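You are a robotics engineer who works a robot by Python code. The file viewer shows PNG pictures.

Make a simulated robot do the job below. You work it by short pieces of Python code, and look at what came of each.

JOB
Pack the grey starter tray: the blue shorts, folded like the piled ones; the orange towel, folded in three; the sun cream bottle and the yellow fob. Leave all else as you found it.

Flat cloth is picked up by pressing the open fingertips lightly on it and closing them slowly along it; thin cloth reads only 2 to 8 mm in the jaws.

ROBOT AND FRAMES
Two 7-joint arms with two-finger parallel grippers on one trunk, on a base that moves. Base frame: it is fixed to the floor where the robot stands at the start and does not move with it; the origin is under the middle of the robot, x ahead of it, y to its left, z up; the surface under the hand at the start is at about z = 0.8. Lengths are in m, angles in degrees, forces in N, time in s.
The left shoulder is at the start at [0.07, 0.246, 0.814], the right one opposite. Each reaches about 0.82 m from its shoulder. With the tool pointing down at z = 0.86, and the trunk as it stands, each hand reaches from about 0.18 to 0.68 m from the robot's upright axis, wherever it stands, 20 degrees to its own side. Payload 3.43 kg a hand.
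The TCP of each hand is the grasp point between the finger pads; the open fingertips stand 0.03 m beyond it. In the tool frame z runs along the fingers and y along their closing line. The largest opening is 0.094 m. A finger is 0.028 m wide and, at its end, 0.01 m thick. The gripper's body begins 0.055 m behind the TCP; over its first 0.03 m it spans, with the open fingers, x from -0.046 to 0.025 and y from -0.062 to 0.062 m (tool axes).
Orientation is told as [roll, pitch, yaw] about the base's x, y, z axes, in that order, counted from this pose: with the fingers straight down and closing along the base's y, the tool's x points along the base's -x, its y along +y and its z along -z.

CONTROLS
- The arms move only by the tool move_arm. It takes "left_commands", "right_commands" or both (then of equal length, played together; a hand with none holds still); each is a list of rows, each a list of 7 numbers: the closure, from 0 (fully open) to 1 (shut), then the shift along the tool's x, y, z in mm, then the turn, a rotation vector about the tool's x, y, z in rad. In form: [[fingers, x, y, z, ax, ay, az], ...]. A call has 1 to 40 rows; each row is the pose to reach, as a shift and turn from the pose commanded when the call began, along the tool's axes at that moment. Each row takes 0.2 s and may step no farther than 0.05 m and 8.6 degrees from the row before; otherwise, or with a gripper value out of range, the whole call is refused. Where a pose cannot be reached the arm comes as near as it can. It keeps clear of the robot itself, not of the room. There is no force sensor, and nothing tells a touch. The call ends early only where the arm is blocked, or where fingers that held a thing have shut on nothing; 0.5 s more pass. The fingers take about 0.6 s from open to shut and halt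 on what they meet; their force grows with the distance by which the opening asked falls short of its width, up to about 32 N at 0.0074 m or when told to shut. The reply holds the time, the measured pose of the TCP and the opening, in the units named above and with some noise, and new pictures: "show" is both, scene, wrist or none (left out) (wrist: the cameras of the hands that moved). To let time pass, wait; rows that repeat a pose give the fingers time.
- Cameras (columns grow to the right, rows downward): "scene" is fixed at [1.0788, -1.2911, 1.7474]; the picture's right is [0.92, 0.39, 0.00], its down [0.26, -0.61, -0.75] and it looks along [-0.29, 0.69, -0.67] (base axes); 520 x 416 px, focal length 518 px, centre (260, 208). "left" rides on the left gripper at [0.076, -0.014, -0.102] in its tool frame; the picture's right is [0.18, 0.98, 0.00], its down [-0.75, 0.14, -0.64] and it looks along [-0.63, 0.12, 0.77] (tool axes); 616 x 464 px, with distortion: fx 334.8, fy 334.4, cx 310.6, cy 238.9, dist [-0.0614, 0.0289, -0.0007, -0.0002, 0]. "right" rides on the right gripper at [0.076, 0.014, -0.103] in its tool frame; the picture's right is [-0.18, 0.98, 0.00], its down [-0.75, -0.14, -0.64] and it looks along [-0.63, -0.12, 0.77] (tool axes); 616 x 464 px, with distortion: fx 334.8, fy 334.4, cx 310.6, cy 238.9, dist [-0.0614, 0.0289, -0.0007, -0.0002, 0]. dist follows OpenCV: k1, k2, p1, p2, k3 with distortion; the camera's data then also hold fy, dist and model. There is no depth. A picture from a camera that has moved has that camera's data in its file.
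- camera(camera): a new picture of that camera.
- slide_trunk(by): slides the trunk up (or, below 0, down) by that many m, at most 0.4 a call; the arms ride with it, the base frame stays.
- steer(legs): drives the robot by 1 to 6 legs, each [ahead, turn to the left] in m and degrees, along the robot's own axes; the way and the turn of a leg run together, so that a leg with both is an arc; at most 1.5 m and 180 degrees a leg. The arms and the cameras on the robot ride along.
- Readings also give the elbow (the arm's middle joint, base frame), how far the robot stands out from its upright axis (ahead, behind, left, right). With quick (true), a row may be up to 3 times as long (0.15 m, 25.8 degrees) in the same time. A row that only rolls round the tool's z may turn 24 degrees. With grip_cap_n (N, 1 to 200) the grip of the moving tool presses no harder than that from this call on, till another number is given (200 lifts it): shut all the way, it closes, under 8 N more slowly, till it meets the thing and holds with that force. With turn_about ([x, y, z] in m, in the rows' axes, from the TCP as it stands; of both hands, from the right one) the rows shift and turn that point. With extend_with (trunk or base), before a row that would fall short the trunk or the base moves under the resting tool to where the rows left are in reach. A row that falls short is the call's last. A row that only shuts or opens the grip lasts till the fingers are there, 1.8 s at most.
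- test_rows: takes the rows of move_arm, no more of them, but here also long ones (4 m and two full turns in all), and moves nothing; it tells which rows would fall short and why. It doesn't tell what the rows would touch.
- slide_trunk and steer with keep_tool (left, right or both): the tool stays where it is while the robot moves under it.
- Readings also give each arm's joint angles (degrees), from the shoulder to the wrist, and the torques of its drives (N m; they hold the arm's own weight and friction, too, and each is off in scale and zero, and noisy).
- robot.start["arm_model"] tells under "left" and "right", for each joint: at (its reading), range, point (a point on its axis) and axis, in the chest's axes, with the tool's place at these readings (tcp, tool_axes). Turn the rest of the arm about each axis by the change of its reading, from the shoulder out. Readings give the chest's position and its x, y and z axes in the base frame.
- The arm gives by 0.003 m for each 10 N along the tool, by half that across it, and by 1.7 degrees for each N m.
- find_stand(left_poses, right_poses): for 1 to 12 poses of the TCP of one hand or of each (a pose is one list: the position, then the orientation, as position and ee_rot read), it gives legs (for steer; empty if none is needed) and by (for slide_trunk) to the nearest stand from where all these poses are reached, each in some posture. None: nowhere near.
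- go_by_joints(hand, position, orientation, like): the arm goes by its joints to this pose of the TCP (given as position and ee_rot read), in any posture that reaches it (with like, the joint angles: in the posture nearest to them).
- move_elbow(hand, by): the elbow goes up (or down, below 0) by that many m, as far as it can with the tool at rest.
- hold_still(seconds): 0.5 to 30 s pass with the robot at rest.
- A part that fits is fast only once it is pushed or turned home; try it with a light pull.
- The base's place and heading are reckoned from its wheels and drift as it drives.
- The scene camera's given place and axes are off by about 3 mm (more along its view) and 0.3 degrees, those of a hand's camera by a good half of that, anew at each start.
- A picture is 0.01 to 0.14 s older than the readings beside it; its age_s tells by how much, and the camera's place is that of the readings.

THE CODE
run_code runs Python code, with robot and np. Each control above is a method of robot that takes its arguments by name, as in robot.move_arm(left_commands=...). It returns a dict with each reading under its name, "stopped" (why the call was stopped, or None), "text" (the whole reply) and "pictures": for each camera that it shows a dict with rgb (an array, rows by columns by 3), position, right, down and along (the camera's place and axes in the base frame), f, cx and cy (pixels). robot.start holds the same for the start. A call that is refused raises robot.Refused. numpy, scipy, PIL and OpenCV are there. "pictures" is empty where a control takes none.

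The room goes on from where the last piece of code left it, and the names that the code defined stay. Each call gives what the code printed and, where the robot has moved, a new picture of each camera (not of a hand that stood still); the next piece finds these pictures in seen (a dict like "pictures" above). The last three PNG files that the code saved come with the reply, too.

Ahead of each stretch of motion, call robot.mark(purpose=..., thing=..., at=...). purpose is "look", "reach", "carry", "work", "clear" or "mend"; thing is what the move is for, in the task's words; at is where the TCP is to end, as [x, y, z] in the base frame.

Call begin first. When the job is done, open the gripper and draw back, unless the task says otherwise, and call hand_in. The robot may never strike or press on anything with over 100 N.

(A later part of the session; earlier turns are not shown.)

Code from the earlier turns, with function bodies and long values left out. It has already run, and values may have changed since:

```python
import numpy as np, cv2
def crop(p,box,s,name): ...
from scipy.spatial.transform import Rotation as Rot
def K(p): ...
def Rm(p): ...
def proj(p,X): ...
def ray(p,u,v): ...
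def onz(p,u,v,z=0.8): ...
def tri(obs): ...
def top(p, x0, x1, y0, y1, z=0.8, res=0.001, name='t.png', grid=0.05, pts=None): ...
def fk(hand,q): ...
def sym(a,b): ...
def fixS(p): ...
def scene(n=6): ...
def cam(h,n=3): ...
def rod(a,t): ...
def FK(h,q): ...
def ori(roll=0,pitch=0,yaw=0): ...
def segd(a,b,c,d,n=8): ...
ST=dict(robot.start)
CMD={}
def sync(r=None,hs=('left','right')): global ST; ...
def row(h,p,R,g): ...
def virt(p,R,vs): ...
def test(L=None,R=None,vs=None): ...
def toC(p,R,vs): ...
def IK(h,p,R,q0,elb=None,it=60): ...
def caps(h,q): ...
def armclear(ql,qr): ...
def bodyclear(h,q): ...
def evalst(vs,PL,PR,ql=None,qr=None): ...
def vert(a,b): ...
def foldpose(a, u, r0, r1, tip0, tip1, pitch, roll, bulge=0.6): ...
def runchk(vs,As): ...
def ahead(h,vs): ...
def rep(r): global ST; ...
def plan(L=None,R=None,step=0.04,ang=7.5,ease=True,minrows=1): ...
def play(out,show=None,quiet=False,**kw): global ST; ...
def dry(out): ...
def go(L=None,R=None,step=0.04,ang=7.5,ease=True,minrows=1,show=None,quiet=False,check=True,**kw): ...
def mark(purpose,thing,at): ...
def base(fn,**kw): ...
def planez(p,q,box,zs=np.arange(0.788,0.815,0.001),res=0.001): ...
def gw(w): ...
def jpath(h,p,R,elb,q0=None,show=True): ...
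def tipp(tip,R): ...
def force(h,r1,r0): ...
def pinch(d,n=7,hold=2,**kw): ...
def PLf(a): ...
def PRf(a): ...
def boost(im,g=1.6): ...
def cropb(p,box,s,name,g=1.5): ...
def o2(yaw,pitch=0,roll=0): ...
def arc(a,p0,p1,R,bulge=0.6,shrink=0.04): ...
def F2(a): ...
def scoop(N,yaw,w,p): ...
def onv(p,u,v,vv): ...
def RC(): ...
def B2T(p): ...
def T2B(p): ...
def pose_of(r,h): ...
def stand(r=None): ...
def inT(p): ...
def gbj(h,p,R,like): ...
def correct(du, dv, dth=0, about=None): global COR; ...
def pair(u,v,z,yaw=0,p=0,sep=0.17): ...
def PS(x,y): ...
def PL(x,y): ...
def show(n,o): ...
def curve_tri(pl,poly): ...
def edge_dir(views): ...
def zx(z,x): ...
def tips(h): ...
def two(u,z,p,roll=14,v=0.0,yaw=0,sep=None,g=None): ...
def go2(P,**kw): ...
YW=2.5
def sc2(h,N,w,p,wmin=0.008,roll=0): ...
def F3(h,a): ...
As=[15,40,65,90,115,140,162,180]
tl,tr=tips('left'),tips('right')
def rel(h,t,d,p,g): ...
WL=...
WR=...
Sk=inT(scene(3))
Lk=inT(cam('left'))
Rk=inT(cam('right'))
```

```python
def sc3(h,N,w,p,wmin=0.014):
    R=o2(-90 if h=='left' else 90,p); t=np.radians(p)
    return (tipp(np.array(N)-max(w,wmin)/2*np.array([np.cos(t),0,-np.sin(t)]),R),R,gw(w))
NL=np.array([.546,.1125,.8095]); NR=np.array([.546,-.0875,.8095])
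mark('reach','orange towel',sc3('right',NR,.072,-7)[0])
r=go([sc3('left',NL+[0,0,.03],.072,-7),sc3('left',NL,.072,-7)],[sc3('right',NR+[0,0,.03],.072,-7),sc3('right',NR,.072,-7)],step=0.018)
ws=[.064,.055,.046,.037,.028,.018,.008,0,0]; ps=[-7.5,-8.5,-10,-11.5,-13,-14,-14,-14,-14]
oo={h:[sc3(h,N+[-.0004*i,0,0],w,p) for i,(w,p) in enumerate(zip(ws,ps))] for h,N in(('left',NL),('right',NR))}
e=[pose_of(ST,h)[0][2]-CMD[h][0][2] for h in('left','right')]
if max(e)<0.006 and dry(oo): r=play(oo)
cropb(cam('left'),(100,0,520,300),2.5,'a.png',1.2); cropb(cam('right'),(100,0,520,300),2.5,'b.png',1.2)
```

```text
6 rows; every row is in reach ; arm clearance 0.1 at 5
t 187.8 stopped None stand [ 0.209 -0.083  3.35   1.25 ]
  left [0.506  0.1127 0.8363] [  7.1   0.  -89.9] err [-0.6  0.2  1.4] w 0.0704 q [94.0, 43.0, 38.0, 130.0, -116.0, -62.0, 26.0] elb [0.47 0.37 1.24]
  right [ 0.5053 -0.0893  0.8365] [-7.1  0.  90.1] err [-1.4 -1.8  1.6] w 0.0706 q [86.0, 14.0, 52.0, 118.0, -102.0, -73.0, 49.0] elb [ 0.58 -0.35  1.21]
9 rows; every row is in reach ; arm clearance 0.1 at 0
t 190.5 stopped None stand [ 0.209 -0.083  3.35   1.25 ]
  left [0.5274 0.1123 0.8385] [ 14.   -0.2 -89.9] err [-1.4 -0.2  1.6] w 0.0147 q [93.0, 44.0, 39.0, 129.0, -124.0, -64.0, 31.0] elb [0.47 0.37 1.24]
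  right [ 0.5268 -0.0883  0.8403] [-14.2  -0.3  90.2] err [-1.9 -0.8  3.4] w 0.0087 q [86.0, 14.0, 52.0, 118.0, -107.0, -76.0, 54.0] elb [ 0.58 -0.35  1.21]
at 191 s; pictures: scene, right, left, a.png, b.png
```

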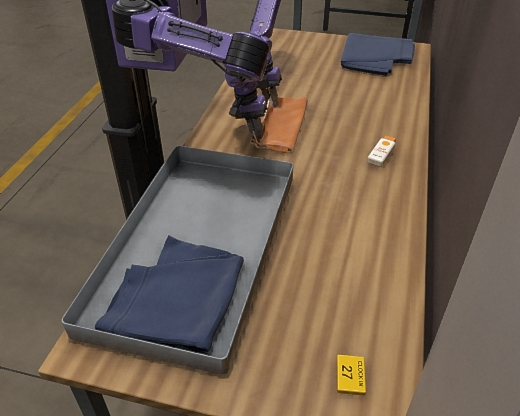

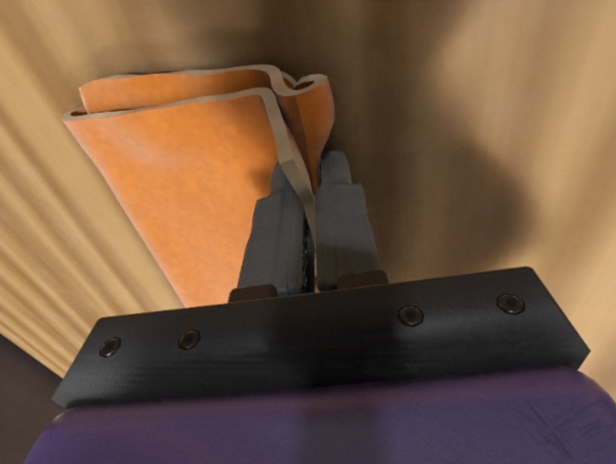

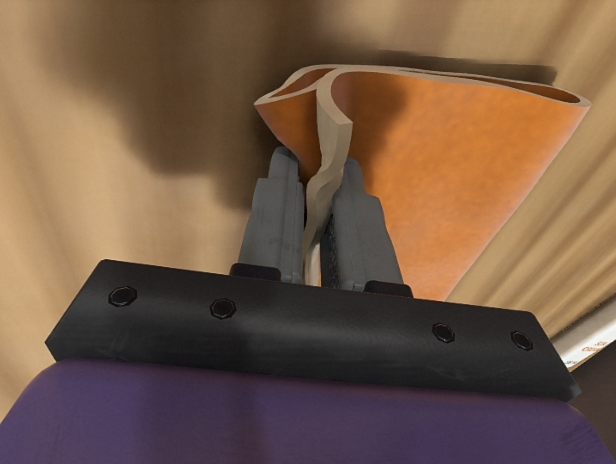

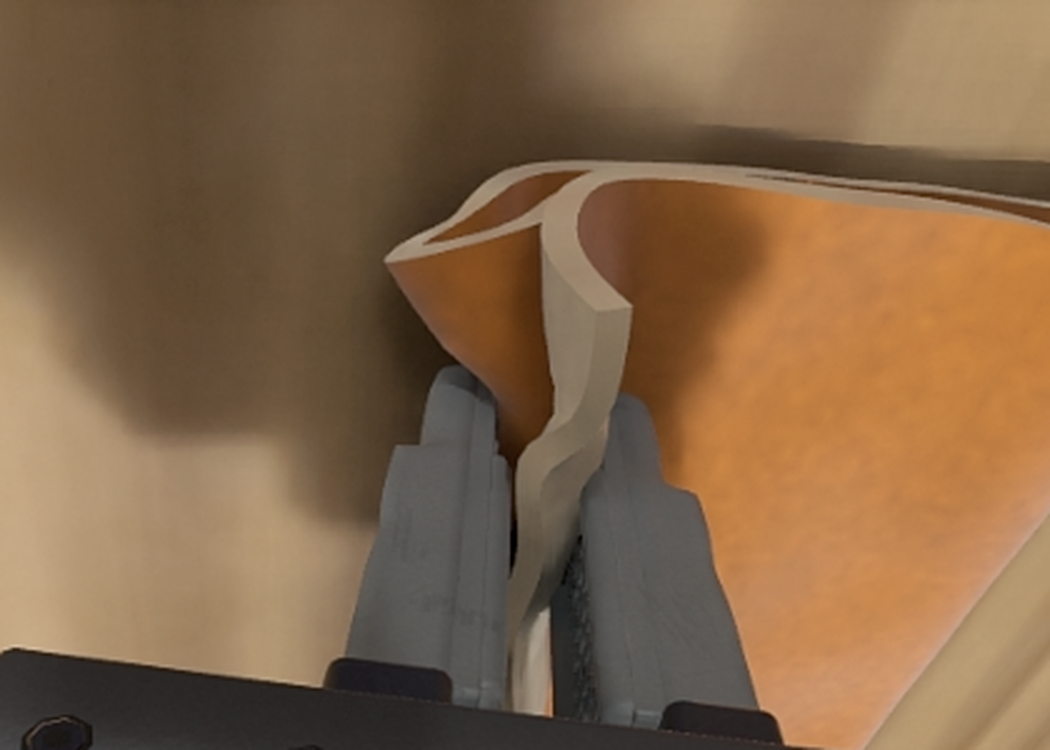

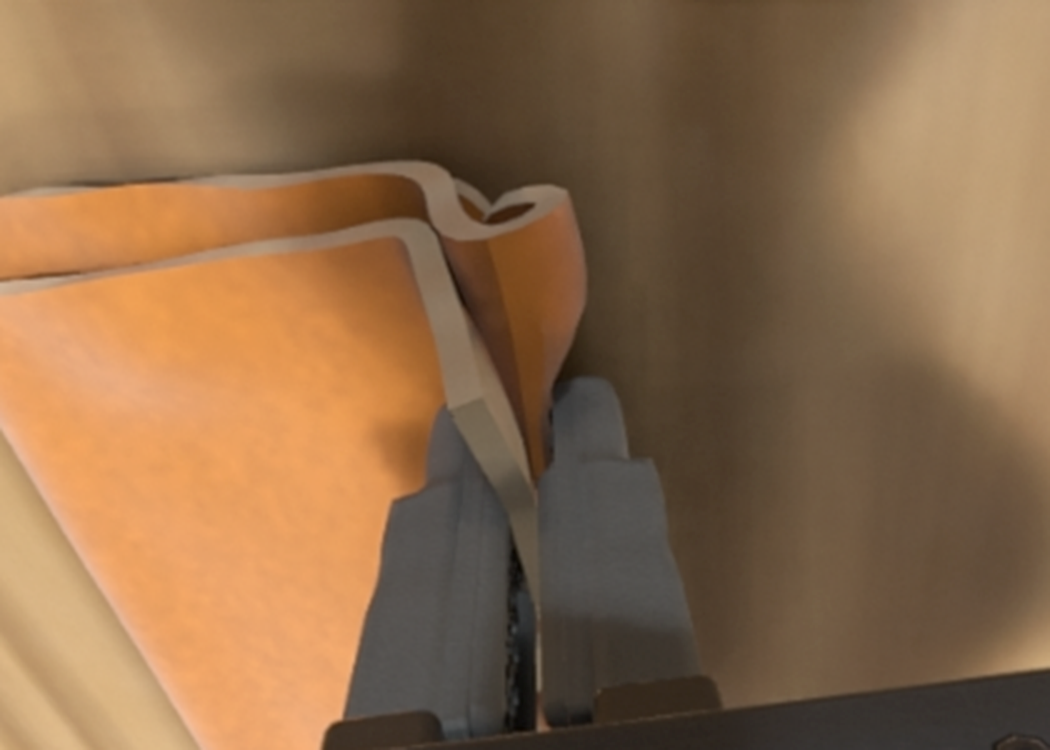

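```python
SEP=0.2
mark('carry','orange towel',[.402,-.335,.85])
P=[two(.565,.86,-8,0,.0125,0),two(.605,.93,0,0,.005,-8),two(.62,.985,0,0,-.02,-22),two(.62,1.0,0,0,-.045,-36)]
r=go2(P,step=0.022,ang=5)
Sk=inT(scene(2)); cropb(Sk,(200,20,380,180),5,'a.png',1.2)
```

```text
15 rows; every row is in reach ; arm clearance 0.099 at 12
t 193.9 stopped None stand [ 0.209 -0.083  3.35   1.248]
  left [0.6772 0.0357 1.0308] [-1.00e-01  3.00e-01 -1.26e+02] err [-1.6 -0.2  0.8] w 0.0119 q [112.0, 28.0, 60.0, 102.0, -51.0, -81.0, -40.0] elb [0.51 0.3  1.34]
  right [ 0.5599 -0.1275  1.0312] [ 0.3  0.1 54.4] err [-1.3 -1.6  1.2] w 0.008 q [116.0, 32.0, 62.0, 127.0, -57.0, -79.0, 58.0] elb [ 0.54 -0.44  1.35]
at 194 s; pictures: scene, right, left, a.png
```

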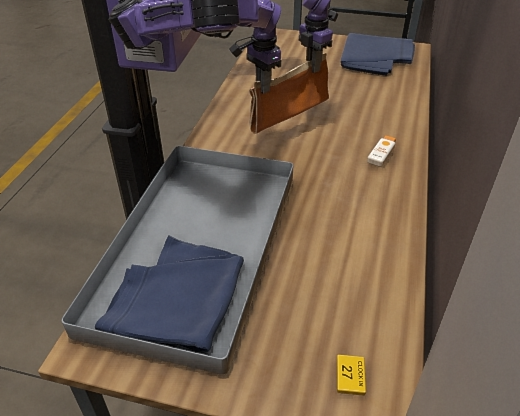

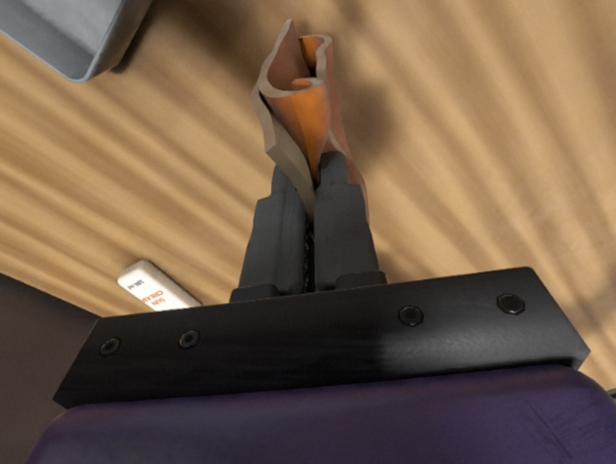

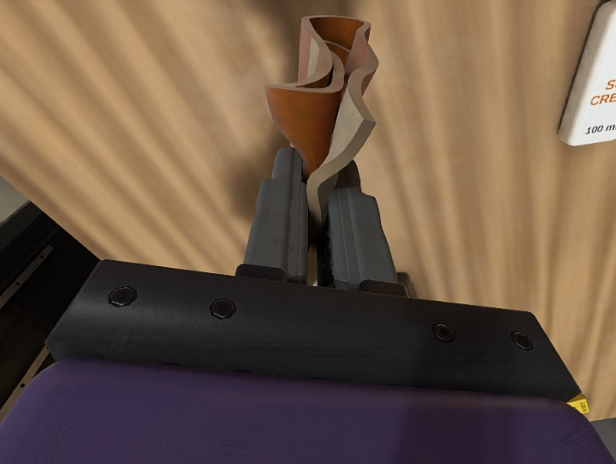

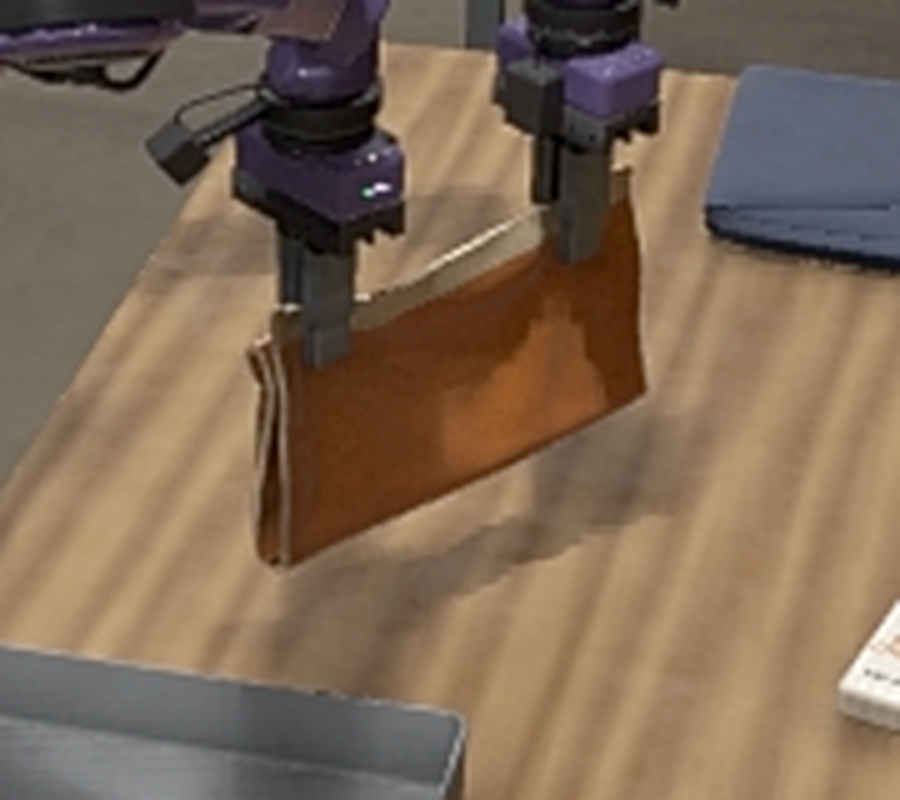

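```python
r=base(robot.steer,legs=[[0,-54]]); print(r['text'].splitlines()[-1])
Lm=inT(cam('left')); Rm_=inT(cam('right')); Sm=inT(scene(3))
top(Lm,0.25,0.78,-0.8,-0.18,z=0.858,res=0.0007,name='a.png'); top(Rm_,0.25,0.78,-0.8,-0.18,z=0.858,res=0.0007,name='b.png')
cropb(Sm,(110,60,330,280),4,'c.png',1.2)
```

```text
t 197.6 stopped None stand [  0.2    -0.073 -49.35    1.249]
  left [ 0.5824 -0.3858  1.0313] [-1.000e-01  1.000e-01 -1.788e+02] err [0. 0. 0.] w 0.0101 q [111.0, 29.0, 61.0, 102.0, -51.0, -82.0, -40.0] elb [ 0.69 -0.09  1.33]
  right [ 0.3818 -0.3913  1.0313] [0.2 0.2 1.4] err [0. 0. 0.] w 0.0078 q [115.0, 32.0, 62.0, 127.0, -57.0, -79.0, 59.0] elb [ 0.12 -0.56  1.35]
chest axes: [[0.755, -0.6557, -0.0001], [0.6557, 0.755, 0.0003], [-0.0001, -0.0003, 1.0]]
at 198 s; pictures: scene, right, left, a.png, b.png, c.png
```

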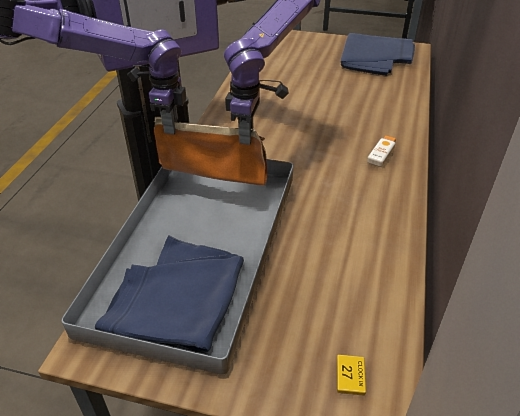

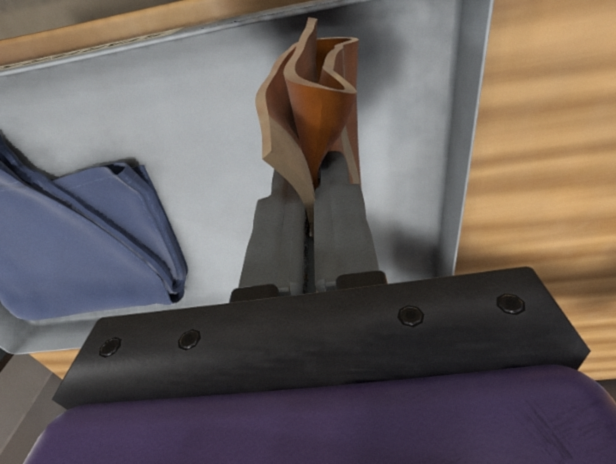

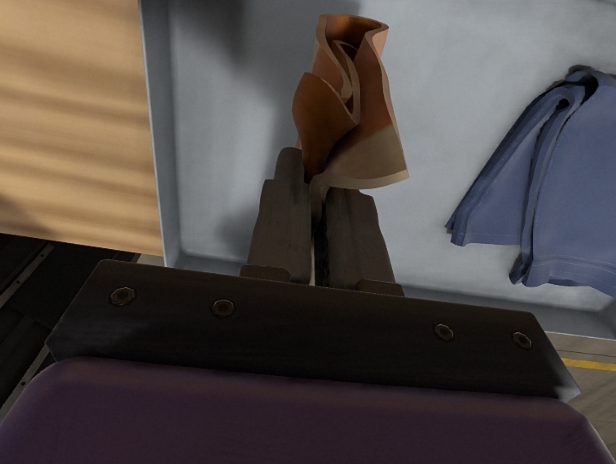

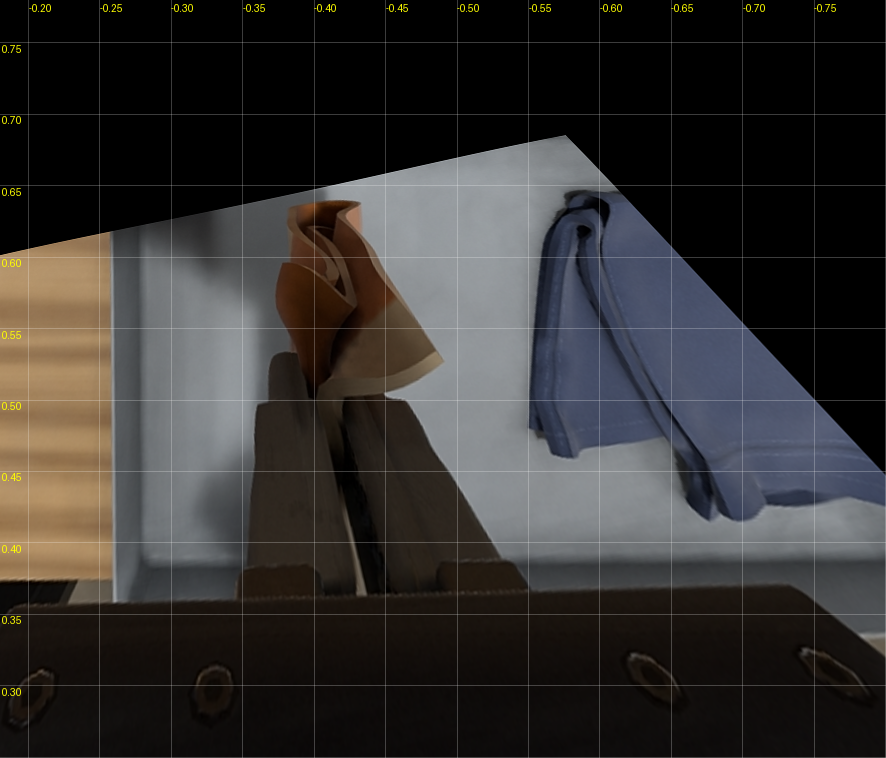

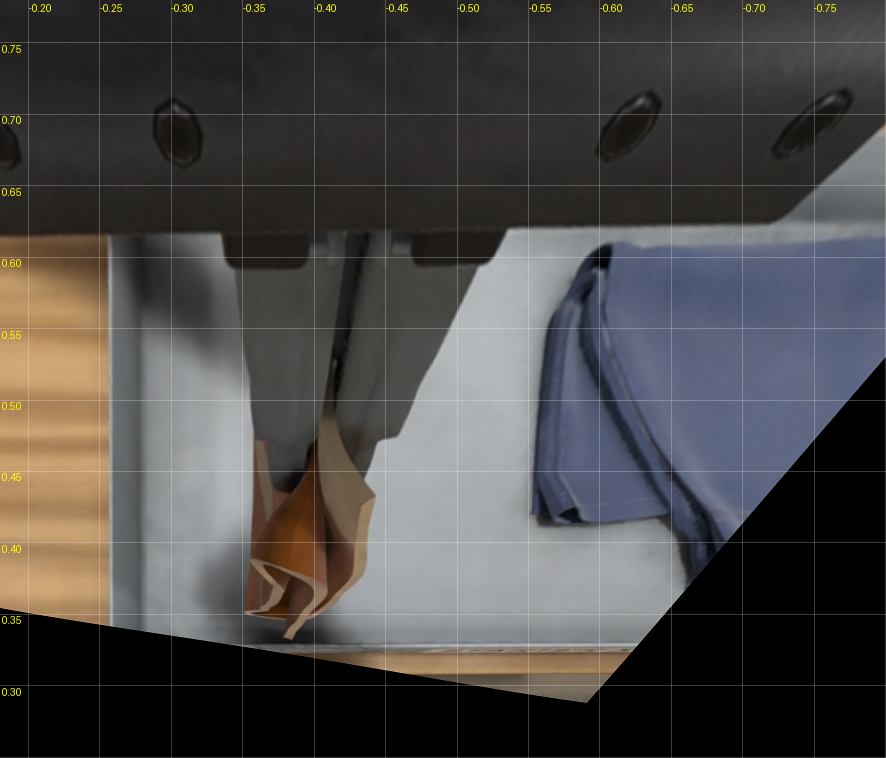

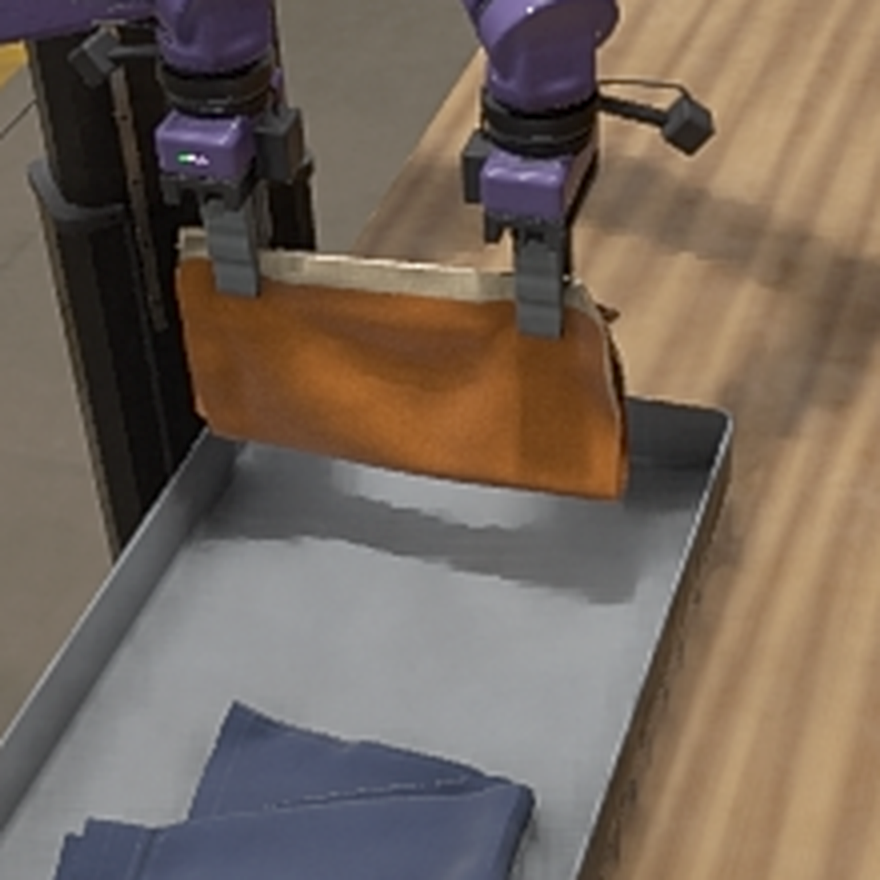

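```python
P=[two(.498,z,p,0,v,-90) for v,z,p in[(-.47,.965,0),(-.485,.928,-4),(-.455,.908,-12),(-.41,.878,-20),(-.365,.845,-27),(-.338,.823,-30)]]
r=go2(P,step=0.02,ang=5)
Sm=inT(scene(2)); cropb(Sm,(110,100,330,280),4,'c.png',1.2)
```

```text
18 rows; every row is in reach ; arm clearance 0.1 at 1
t 202.1 stopped None stand [  0.2    -0.073 -49.35    1.252]
  left [ 0.5983 -0.3225  0.8489] [ 29.9  -0.2 180. ] err [ 0.3  0.5 -0.1] w 0.0099 q [84.0, 50.0, 53.0, 115.0, -135.0, -38.0, -24.0] elb [0.72 0.01 1.22]
  right [ 0.3982 -0.3225  0.8491] [-30.1   0.2  -0.1] err [0.2 0.5 0.1] w 0.0078 q [93.0, -12.0, 46.0, 108.0, -84.0, -91.0, 106.0] elb [ 0.31 -0.45  1.25]
at 202 s; pictures: scene, right, left, c.png
```

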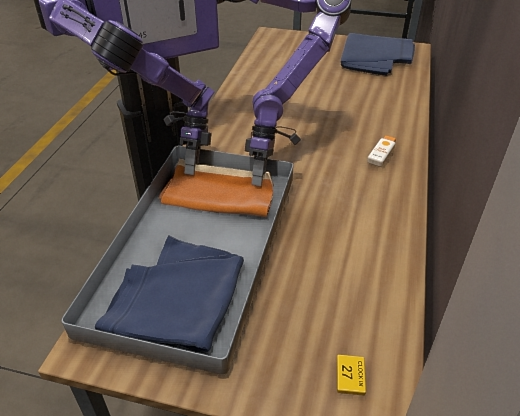

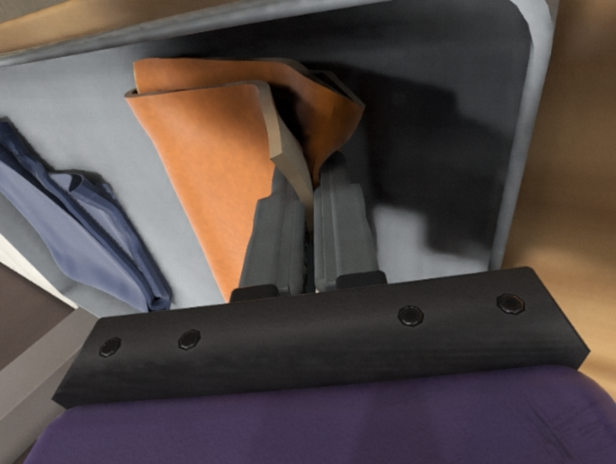

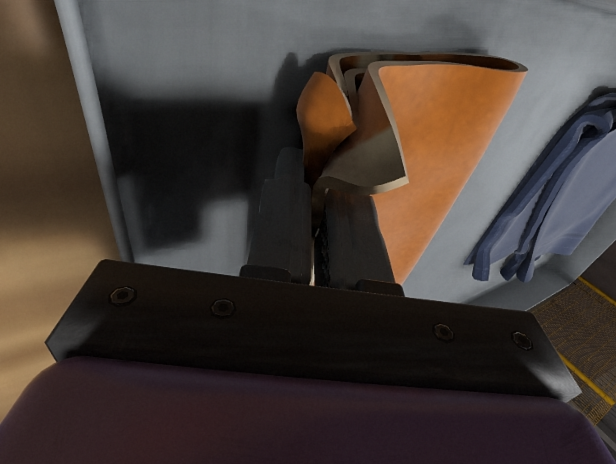

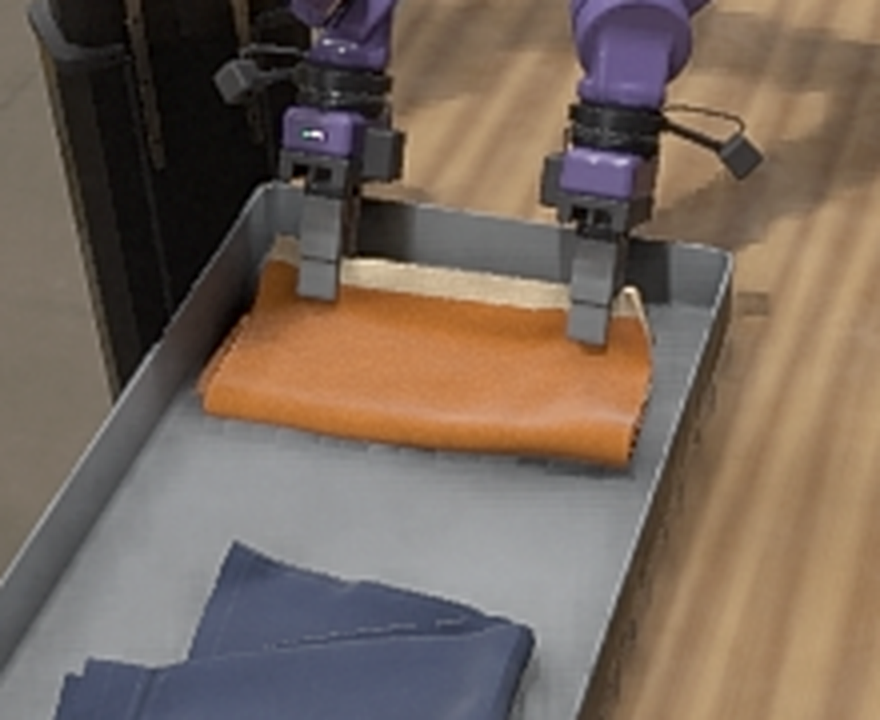

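```python
P=[two(.498,z,p,0,v,-90,g=gw(g)) for v,z,p,g in[(-.336,.826,-28,.038),(-.314,.842,-12,.036),(-.308,.885,-4,.04),(-.335,.97,0,.06)]]
mark('clear','orange towel',P[-1][1][0])
r=go2(P,step=0.022,ang=6)
Sn=inT(scene(3)); Ln=inT(cam('left')); Rn=inT(cam('right')); cropb(Sn,(140,130,310,250),6,'c.png',1.2)
top(Ln,0.28,0.72,-0.65,-0.2,z=0.815,res=0.0005,name='a.png'); top(Rn,0.28,0.72,-0.65,-0.2,z=0.815,res=0.0005,name='b.png')
```

```text
12 rows; every row is in reach ; arm clearance 0.1 at 0
t 205.2 stopped None stand [  0.2    -0.073 -49.35    1.249]
  left [ 0.5976 -0.3344  0.9999] [-1.0e-01 -3.0e-01 -1.8e+02] err [-0.4  0.6 -0.1] w 0.0609 q [115.0, 36.0, 53.0, 112.0, -57.0, -74.0, -44.0] elb [ 0.7  -0.05  1.34]
  right [ 0.3982 -0.3344  1.0004] [0.  0.  0.1] err [0.2 0.6 0.4] w 0.0609 q [106.0, 22.0, 67.0, 125.0, -64.0, -80.0, 73.0] elb [ 0.18 -0.55  1.32]
at 205 s; pictures: scene, right, left, c.png, a.png, b.png
```

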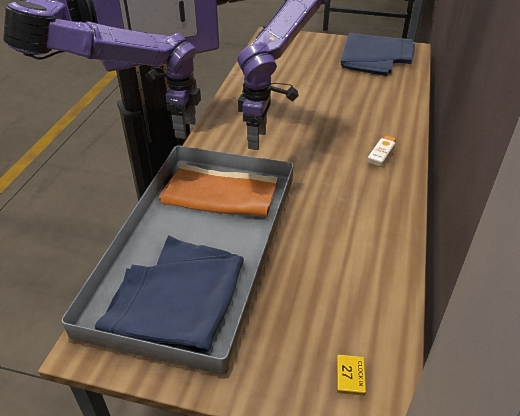

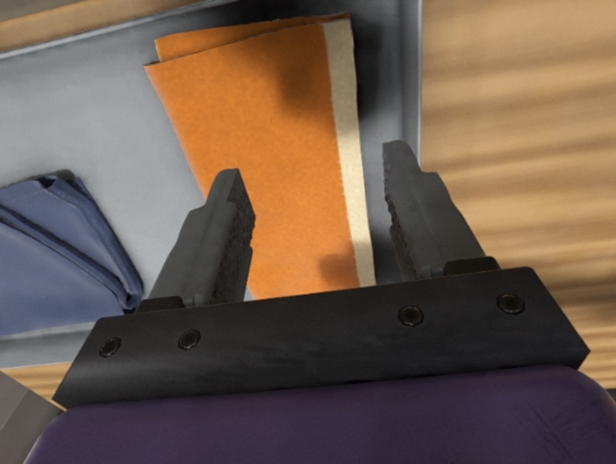

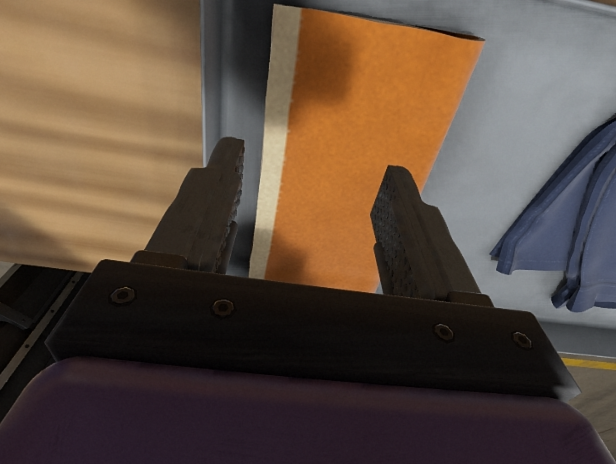

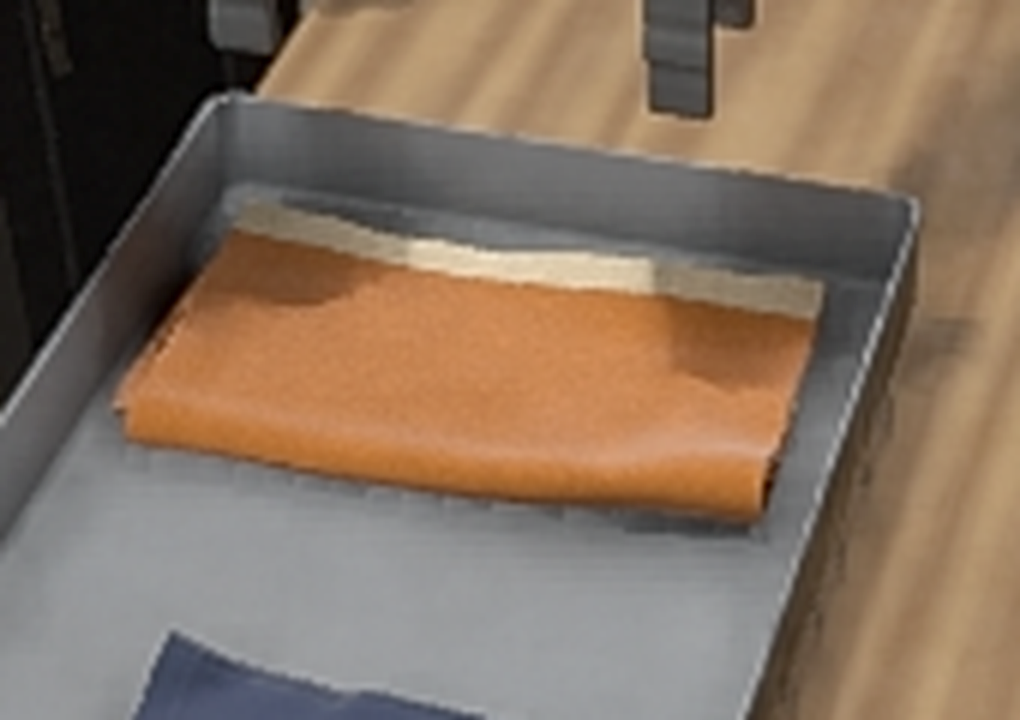

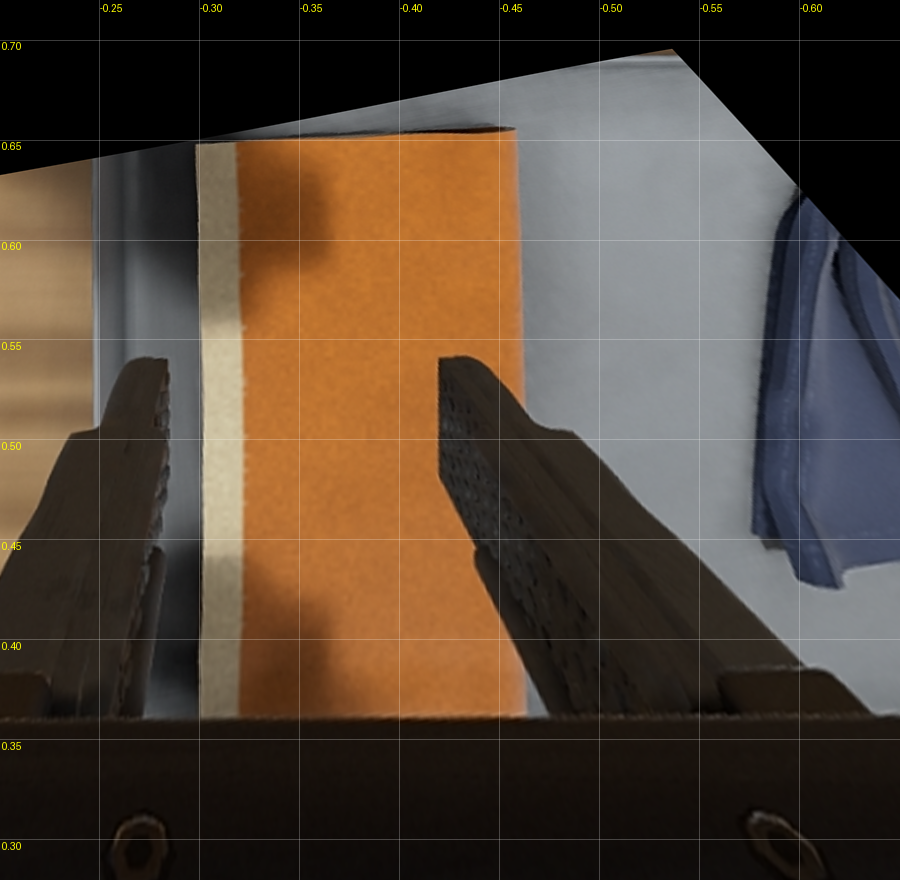

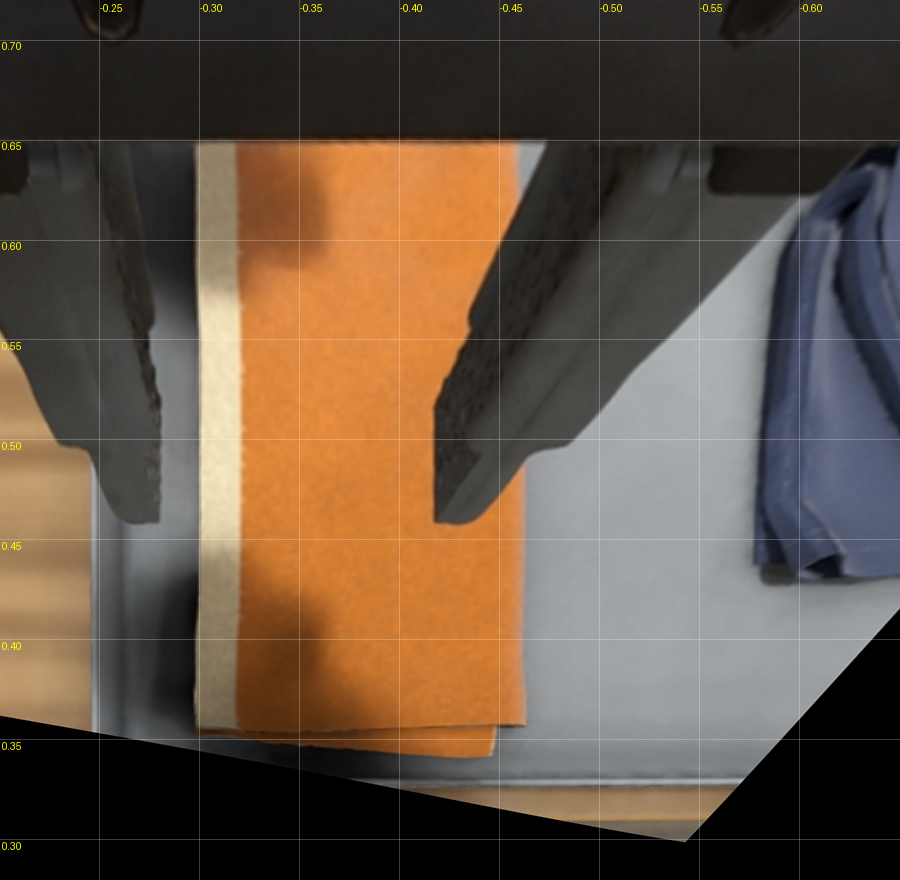

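```python
Rb=o2(-105.5)
mark('reach','sun cream bottle',[.935,-.07,.836])
r=go(L=[([.78,-.2,1.04],o2(-140),gw(.07)),([.93,-.045,1.05],Rb,gw(.075))],R=[([.30,-.45,1.06],o2(-20),gw(.075)),([.20,-.55,1.12],o2(-30),gw(.08))],ang=8)
r=base(robot.slide_trunk,by=-0.125)
Lb=inT(cam('left',4)); Sb=inT(scene())
top(Lb,0.85,1.02,-0.18,0.05,z=0.826,res=0.0003,name='a.png',grid=0.02); cropb(Sb,(355,120,410,175),16,'b.png',1.0)
```

```text
13 rows; every row is in reach ; arm clearance 0.122 at 0
t 208.3 stopped None stand [  0.2    -0.073 -49.35    1.248]
  left [ 0.9298 -0.0443  1.0494] [-3.000e-01 -1.000e-01 -1.054e+02] err [-0.2  0.7 -0.6] w 0.0742 q [144.0, 85.0, 31.0, 86.0, -53.0, -103.0, -26.0] elb [0.68 0.18 1.27]
  right [ 0.2006 -0.5502  1.1195] [  0.1   0.1 -29.7] err [ 0.6 -0.2 -0.5] w 0.079 q [139.0, 87.0, 53.0, 135.0, -39.0, -120.0, 68.0] elb [-0.13 -0.51  1.26]
t 210.3 stopped None stand [  0.2    -0.073 -49.35    1.124]
  left [ 0.9301 -0.0444  0.9255] [  -0.2    0.  -105.6] err [0. 0. 0.] w 0.0742 q [139.0, 85.0, 36.0, 86.0, -54.0, -104.0, -26.0] elb [0.68 0.18 1.14]
  right [ 0.2006 -0.5498  0.9952] [ -0.    0.2 -29.7] err [0. 0. 0.] w 0.079 q [135.0, 87.0, 57.0, 135.0, -40.0, -120.0, 69.0] elb [-0.13 -0.51  1.14]
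at 210 s; pictures: scene, right, left, a.png, b.png
```

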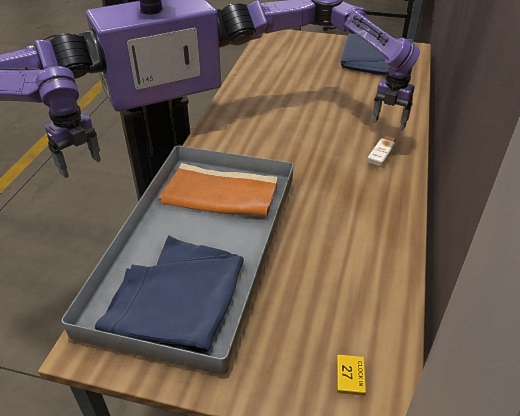

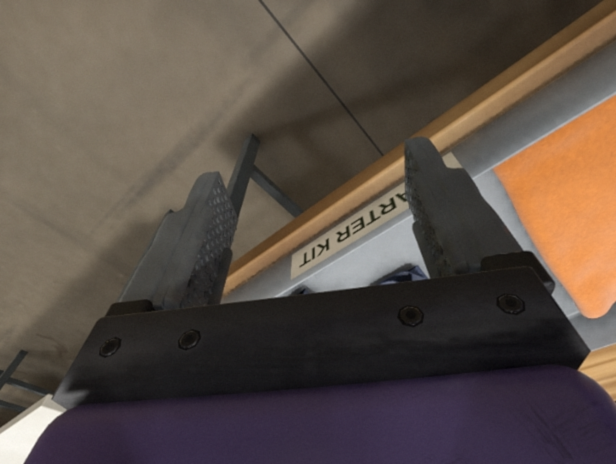

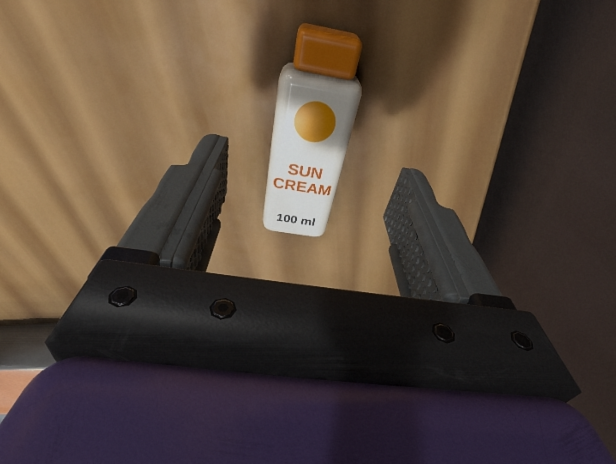

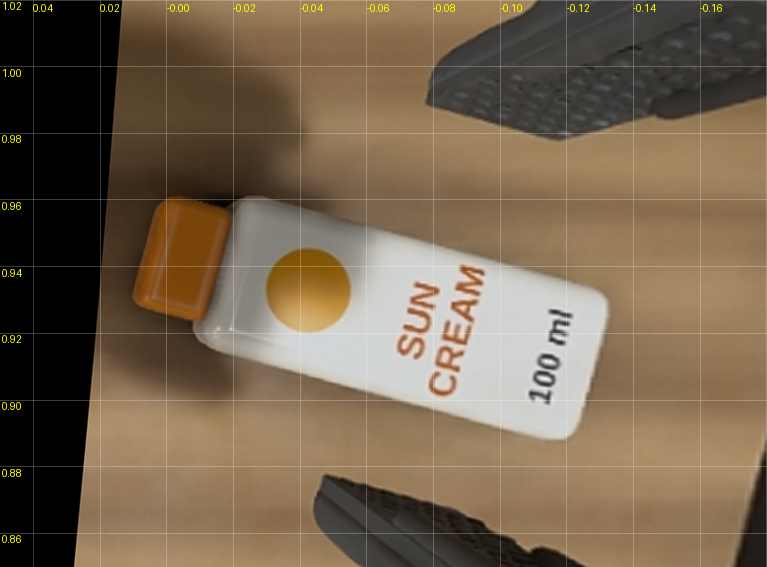

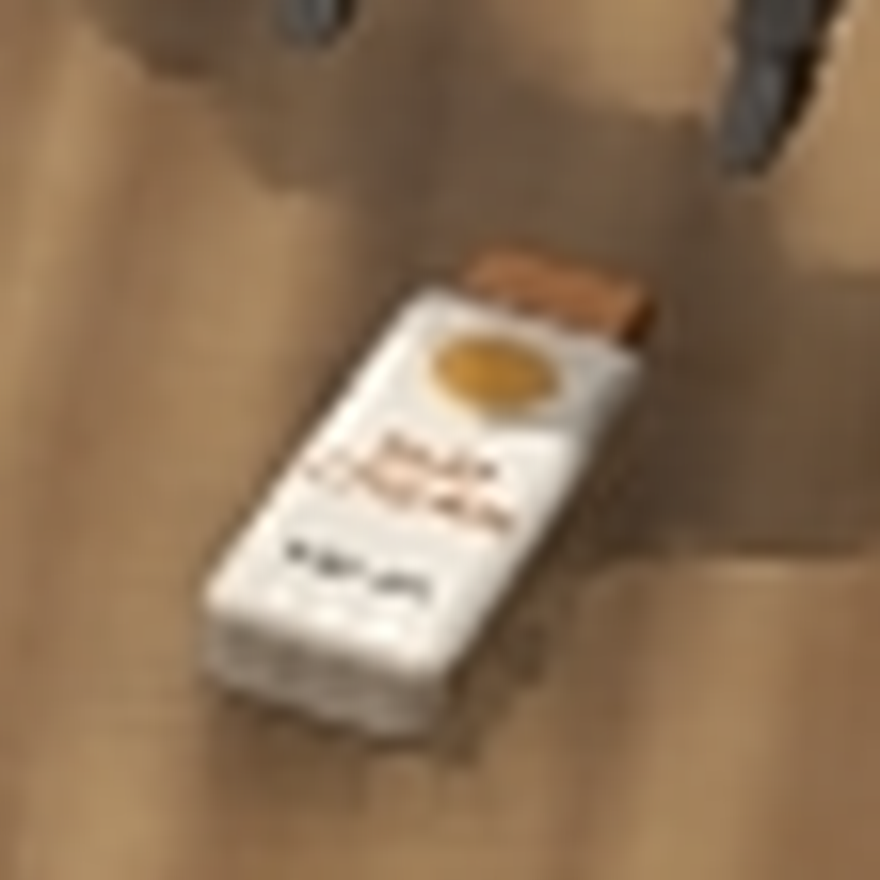

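```python
Rb=o2(-104.6); Rp=o2(-180)
r=go(L=[(tipp([.926,-.066,.845],Rb),Rb,gw(.072)),(tipp([.926,-.066,.806],Rb),Rb,gw(.07))],step=0.025,quiet=True)
r=play({'left':[(CMD['left'][0],Rb,1.0)]},grip_cap_n=15)
if 0.04<r['left_gripper_width']<0.052:
    mark('carry','sun cream bottle',[.47,-.52,.84])
    r=go(L=[(tipp([.915,-.075,.87],Rb),Rb),(tipp([.76,-.27,.925],o2(-135)),o2(-135)),(tipp([.52,-.49,.915],o2(-175)),o2(-175)),(tipp([.47,-.52,.86],Rp),Rp)],step=0.038)
    Lb=inT(cam('left')); Sb=inT(scene(3)); cropb(Sb,(110,130,310,300),5,'b.png',1.2); top(Lb,0.3,0.7,-0.68,-0.38,z=0.812,res=0.0005,name='a.png')
```

```text
6 rows; every row is in reach ; arm clearance 0.393 at 0
t 213.5 stopped None stand [  0.2    -0.073 -49.35    1.124]
  left [ 0.9261 -0.0658  0.8351] [   0.2    0.  -104.5] err [ 0.1  0.2 -0.9] w 0.0497 q [125.0, 77.0, 31.0, 83.0, -57.0, -79.0, -33.0] elb [0.7  0.15 1.15]
  right [ 0.2007 -0.5497  0.9945] [ -0.    0.2 -29.7] err [ 0.   0.1 -0.7] w 0.079 q [135.0, 87.0, 57.0, 135.0, -40.0, -120.0, 69.0] elb [-0.13 -0.51  1.14]
21 rows; every row is in reach ; arm clearance 0.175 at 20
t 218.3 stopped None stand [  0.2    -0.073 -49.35    1.124]
  left [ 0.4702 -0.5203  0.8881] [ 1.000e-01  4.000e-01 -1.796e+02] err [ 0.2 -0.3 -1.9] w 0.0497 q [104.0, -5.0, 63.0, 68.0, -42.0, -83.0, -41.0] elb [ 0.58 -0.22  1.18]
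  right [ 0.2003 -0.5498  0.9949] [ -0.    0.2 -29.7] err [-0.3  0.  -0.3] w 0.079 q [135.0, 87.0, 57.0, 135.0, -39.0, -120.0, 69.0] elb [-0.13 -0.51  1.14]
at 218 s; pictures: scene, left, b.png, a.png
```

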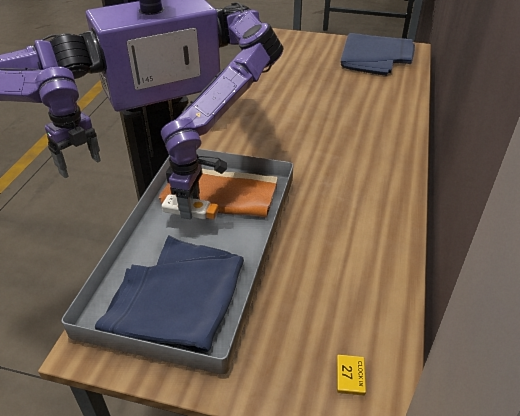

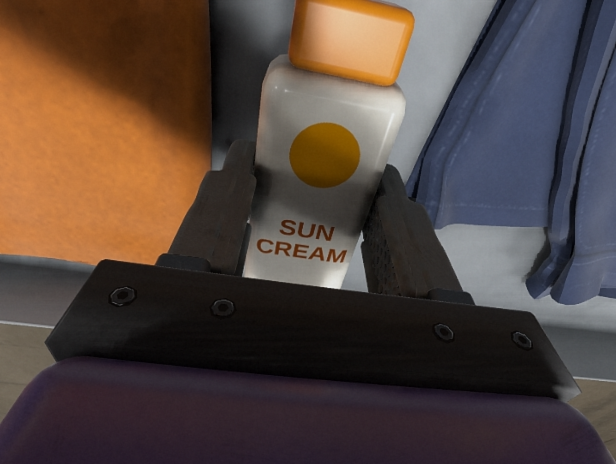

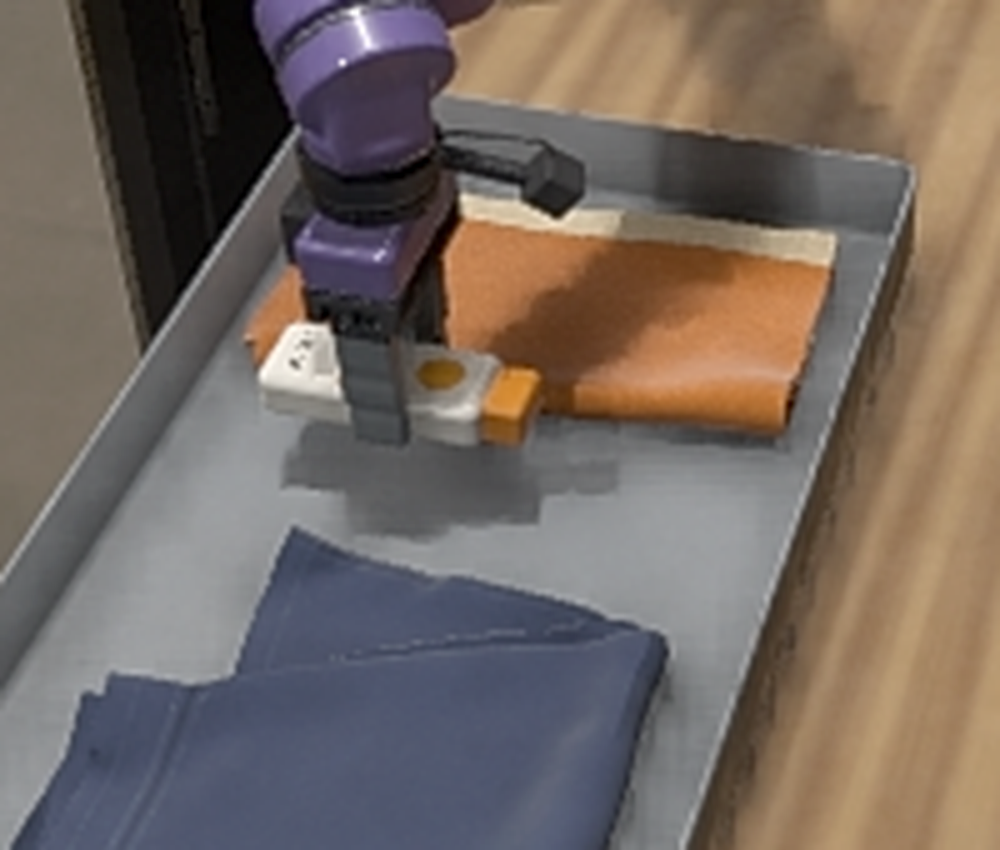

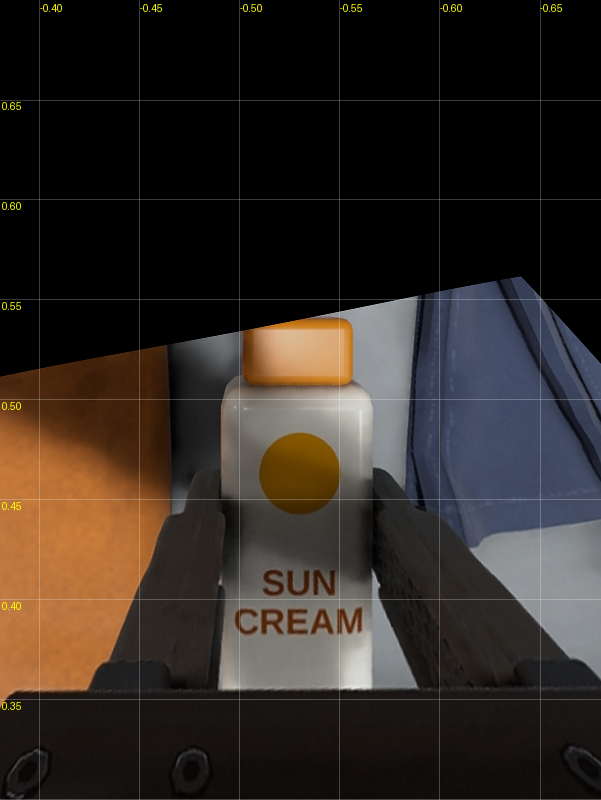

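```python
r=go(L=[([.452,-.523,.855],Rp),([.45,-.523,.8385],Rp)],step=0.014)
```

```text
6 rows; every row is in reach ; arm clearance 0.156 at 4
t 219.7 stopped None stand [  0.2    -0.073 -49.35    1.124]
  left [ 0.4505 -0.5246  0.839 ] [ 1.000e-01  3.000e-01 -1.796e+02] err [ 0.5 -1.6  0.5] w 0.0497 q [99.0, -10.0, 60.0, 64.0, -45.0, -78.0, -41.0] elb [ 0.56 -0.23  1.15]
  right [ 0.2    -0.5498  0.995 ] [ -0.    0.2 -29.7] err [-0.6 -0.  -0.2] w 0.079 q [135.0, 87.0, 57.0, 135.0, -39.0, -120.0, 69.0] elb [-0.13 -0.51  1.14]
at 220 s; pictures: scene, left
```

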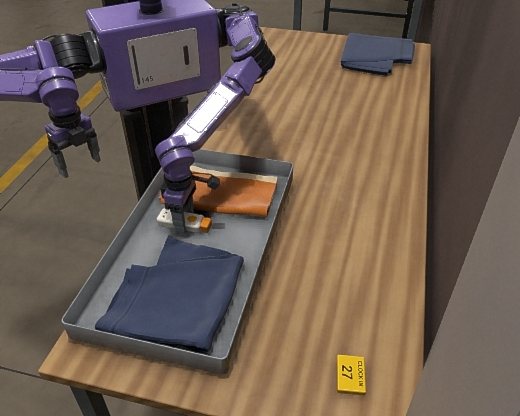

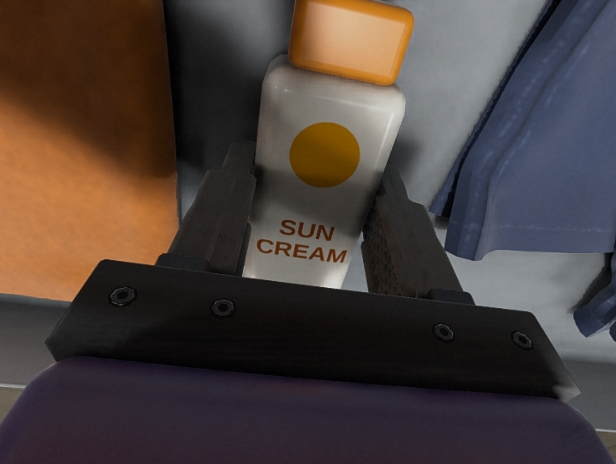

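```python
mark('clear','sun cream bottle',[.62,-.25,1.02])
p,R=CMD['left']
r=play({'left':[(p,R,gw(.066)),(p,R,gw(.066))]},grip_cap_n=200,quiet=True)
r=go(L=[(p+[0,0,.07],R,gw(.066)),([.52,-.42,.99],o2(-160),gw(.08)),([.62,-.25,1.02],o2(-125),0.0)],step=0.04,ang=8)
if r['left_position'][2]>1.0 and r['right_position'][2]>0.98 and r['chest position'][2]>1.1:
    mark('reach','yellow fob',[.92,-.85,.835])
    r=base(robot.steer,legs=[[-0.1,0],[0,-39],[0.52,0],[0.075,108]]); print(r['text'].splitlines()[-1])
    Lo=inT(cam('left')); Ro=inT(cam('right')); So=inT(scene())
    top(Ro,0.28,1.08,-1.05,-0.2,z=0.80,res=0.0008,name='a.png'); top(Lo,0.28,1.08,-0.7,0.1,z=0.80,res=0.0008,name='b.png')
```

```text
12 rows; every row is in reach ; arm clearance 0.155 at 1
t 223.5 stopped None stand [  0.2    -0.073 -49.35    1.123]
  left [ 0.6194 -0.2507  1.0187] [ 1.000e-01  0.000e+00 -1.249e+02] err [-0.6 -0.7 -1.3] w 0.093 q [149.0, 50.0, 42.0, 125.0, -34.0, -89.0, 6.0] elb [0.68 0.07 1.28]
  right [ 0.2001 -0.5498  0.995 ] [  0.1   0.2 -29.8] err [-0.5  0.1 -0.2] w 0.079 q [135.0, 87.0, 57.0, 135.0, -39.0, -120.0, 69.0] elb [-0.13 -0.51  1.14]
t 233.7 stopped None stand [ 0.232 -0.541 23.35   1.123]
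  left [ 0.5185 -0.1941  1.0184] [  0.1   0.2 -52. ] err [0. 0. 0.] w 0.093 q [149.0, 50.0, 42.0, 125.0, -34.0, -89.0, 6.0] elb [ 0.23 -0.05  1.28]
  right [ 0.6808 -0.6829  0.9953] [ 0.1  0.1 43.1] err [0. 0. 0.] w 0.079 q [135.0, 87.0, 57.0, 135.0, -39.0, -120.0, 69.0] elb [ 0.54 -0.99  1.14]
chest axes: [[0.8492, 0.5281, -0.0001], [-0.5281, 0.8492, 0.0002], [0.0002, -0.0001, 1.0]]
at 234 s; pictures: scene, right, left, a.png, b.png
```

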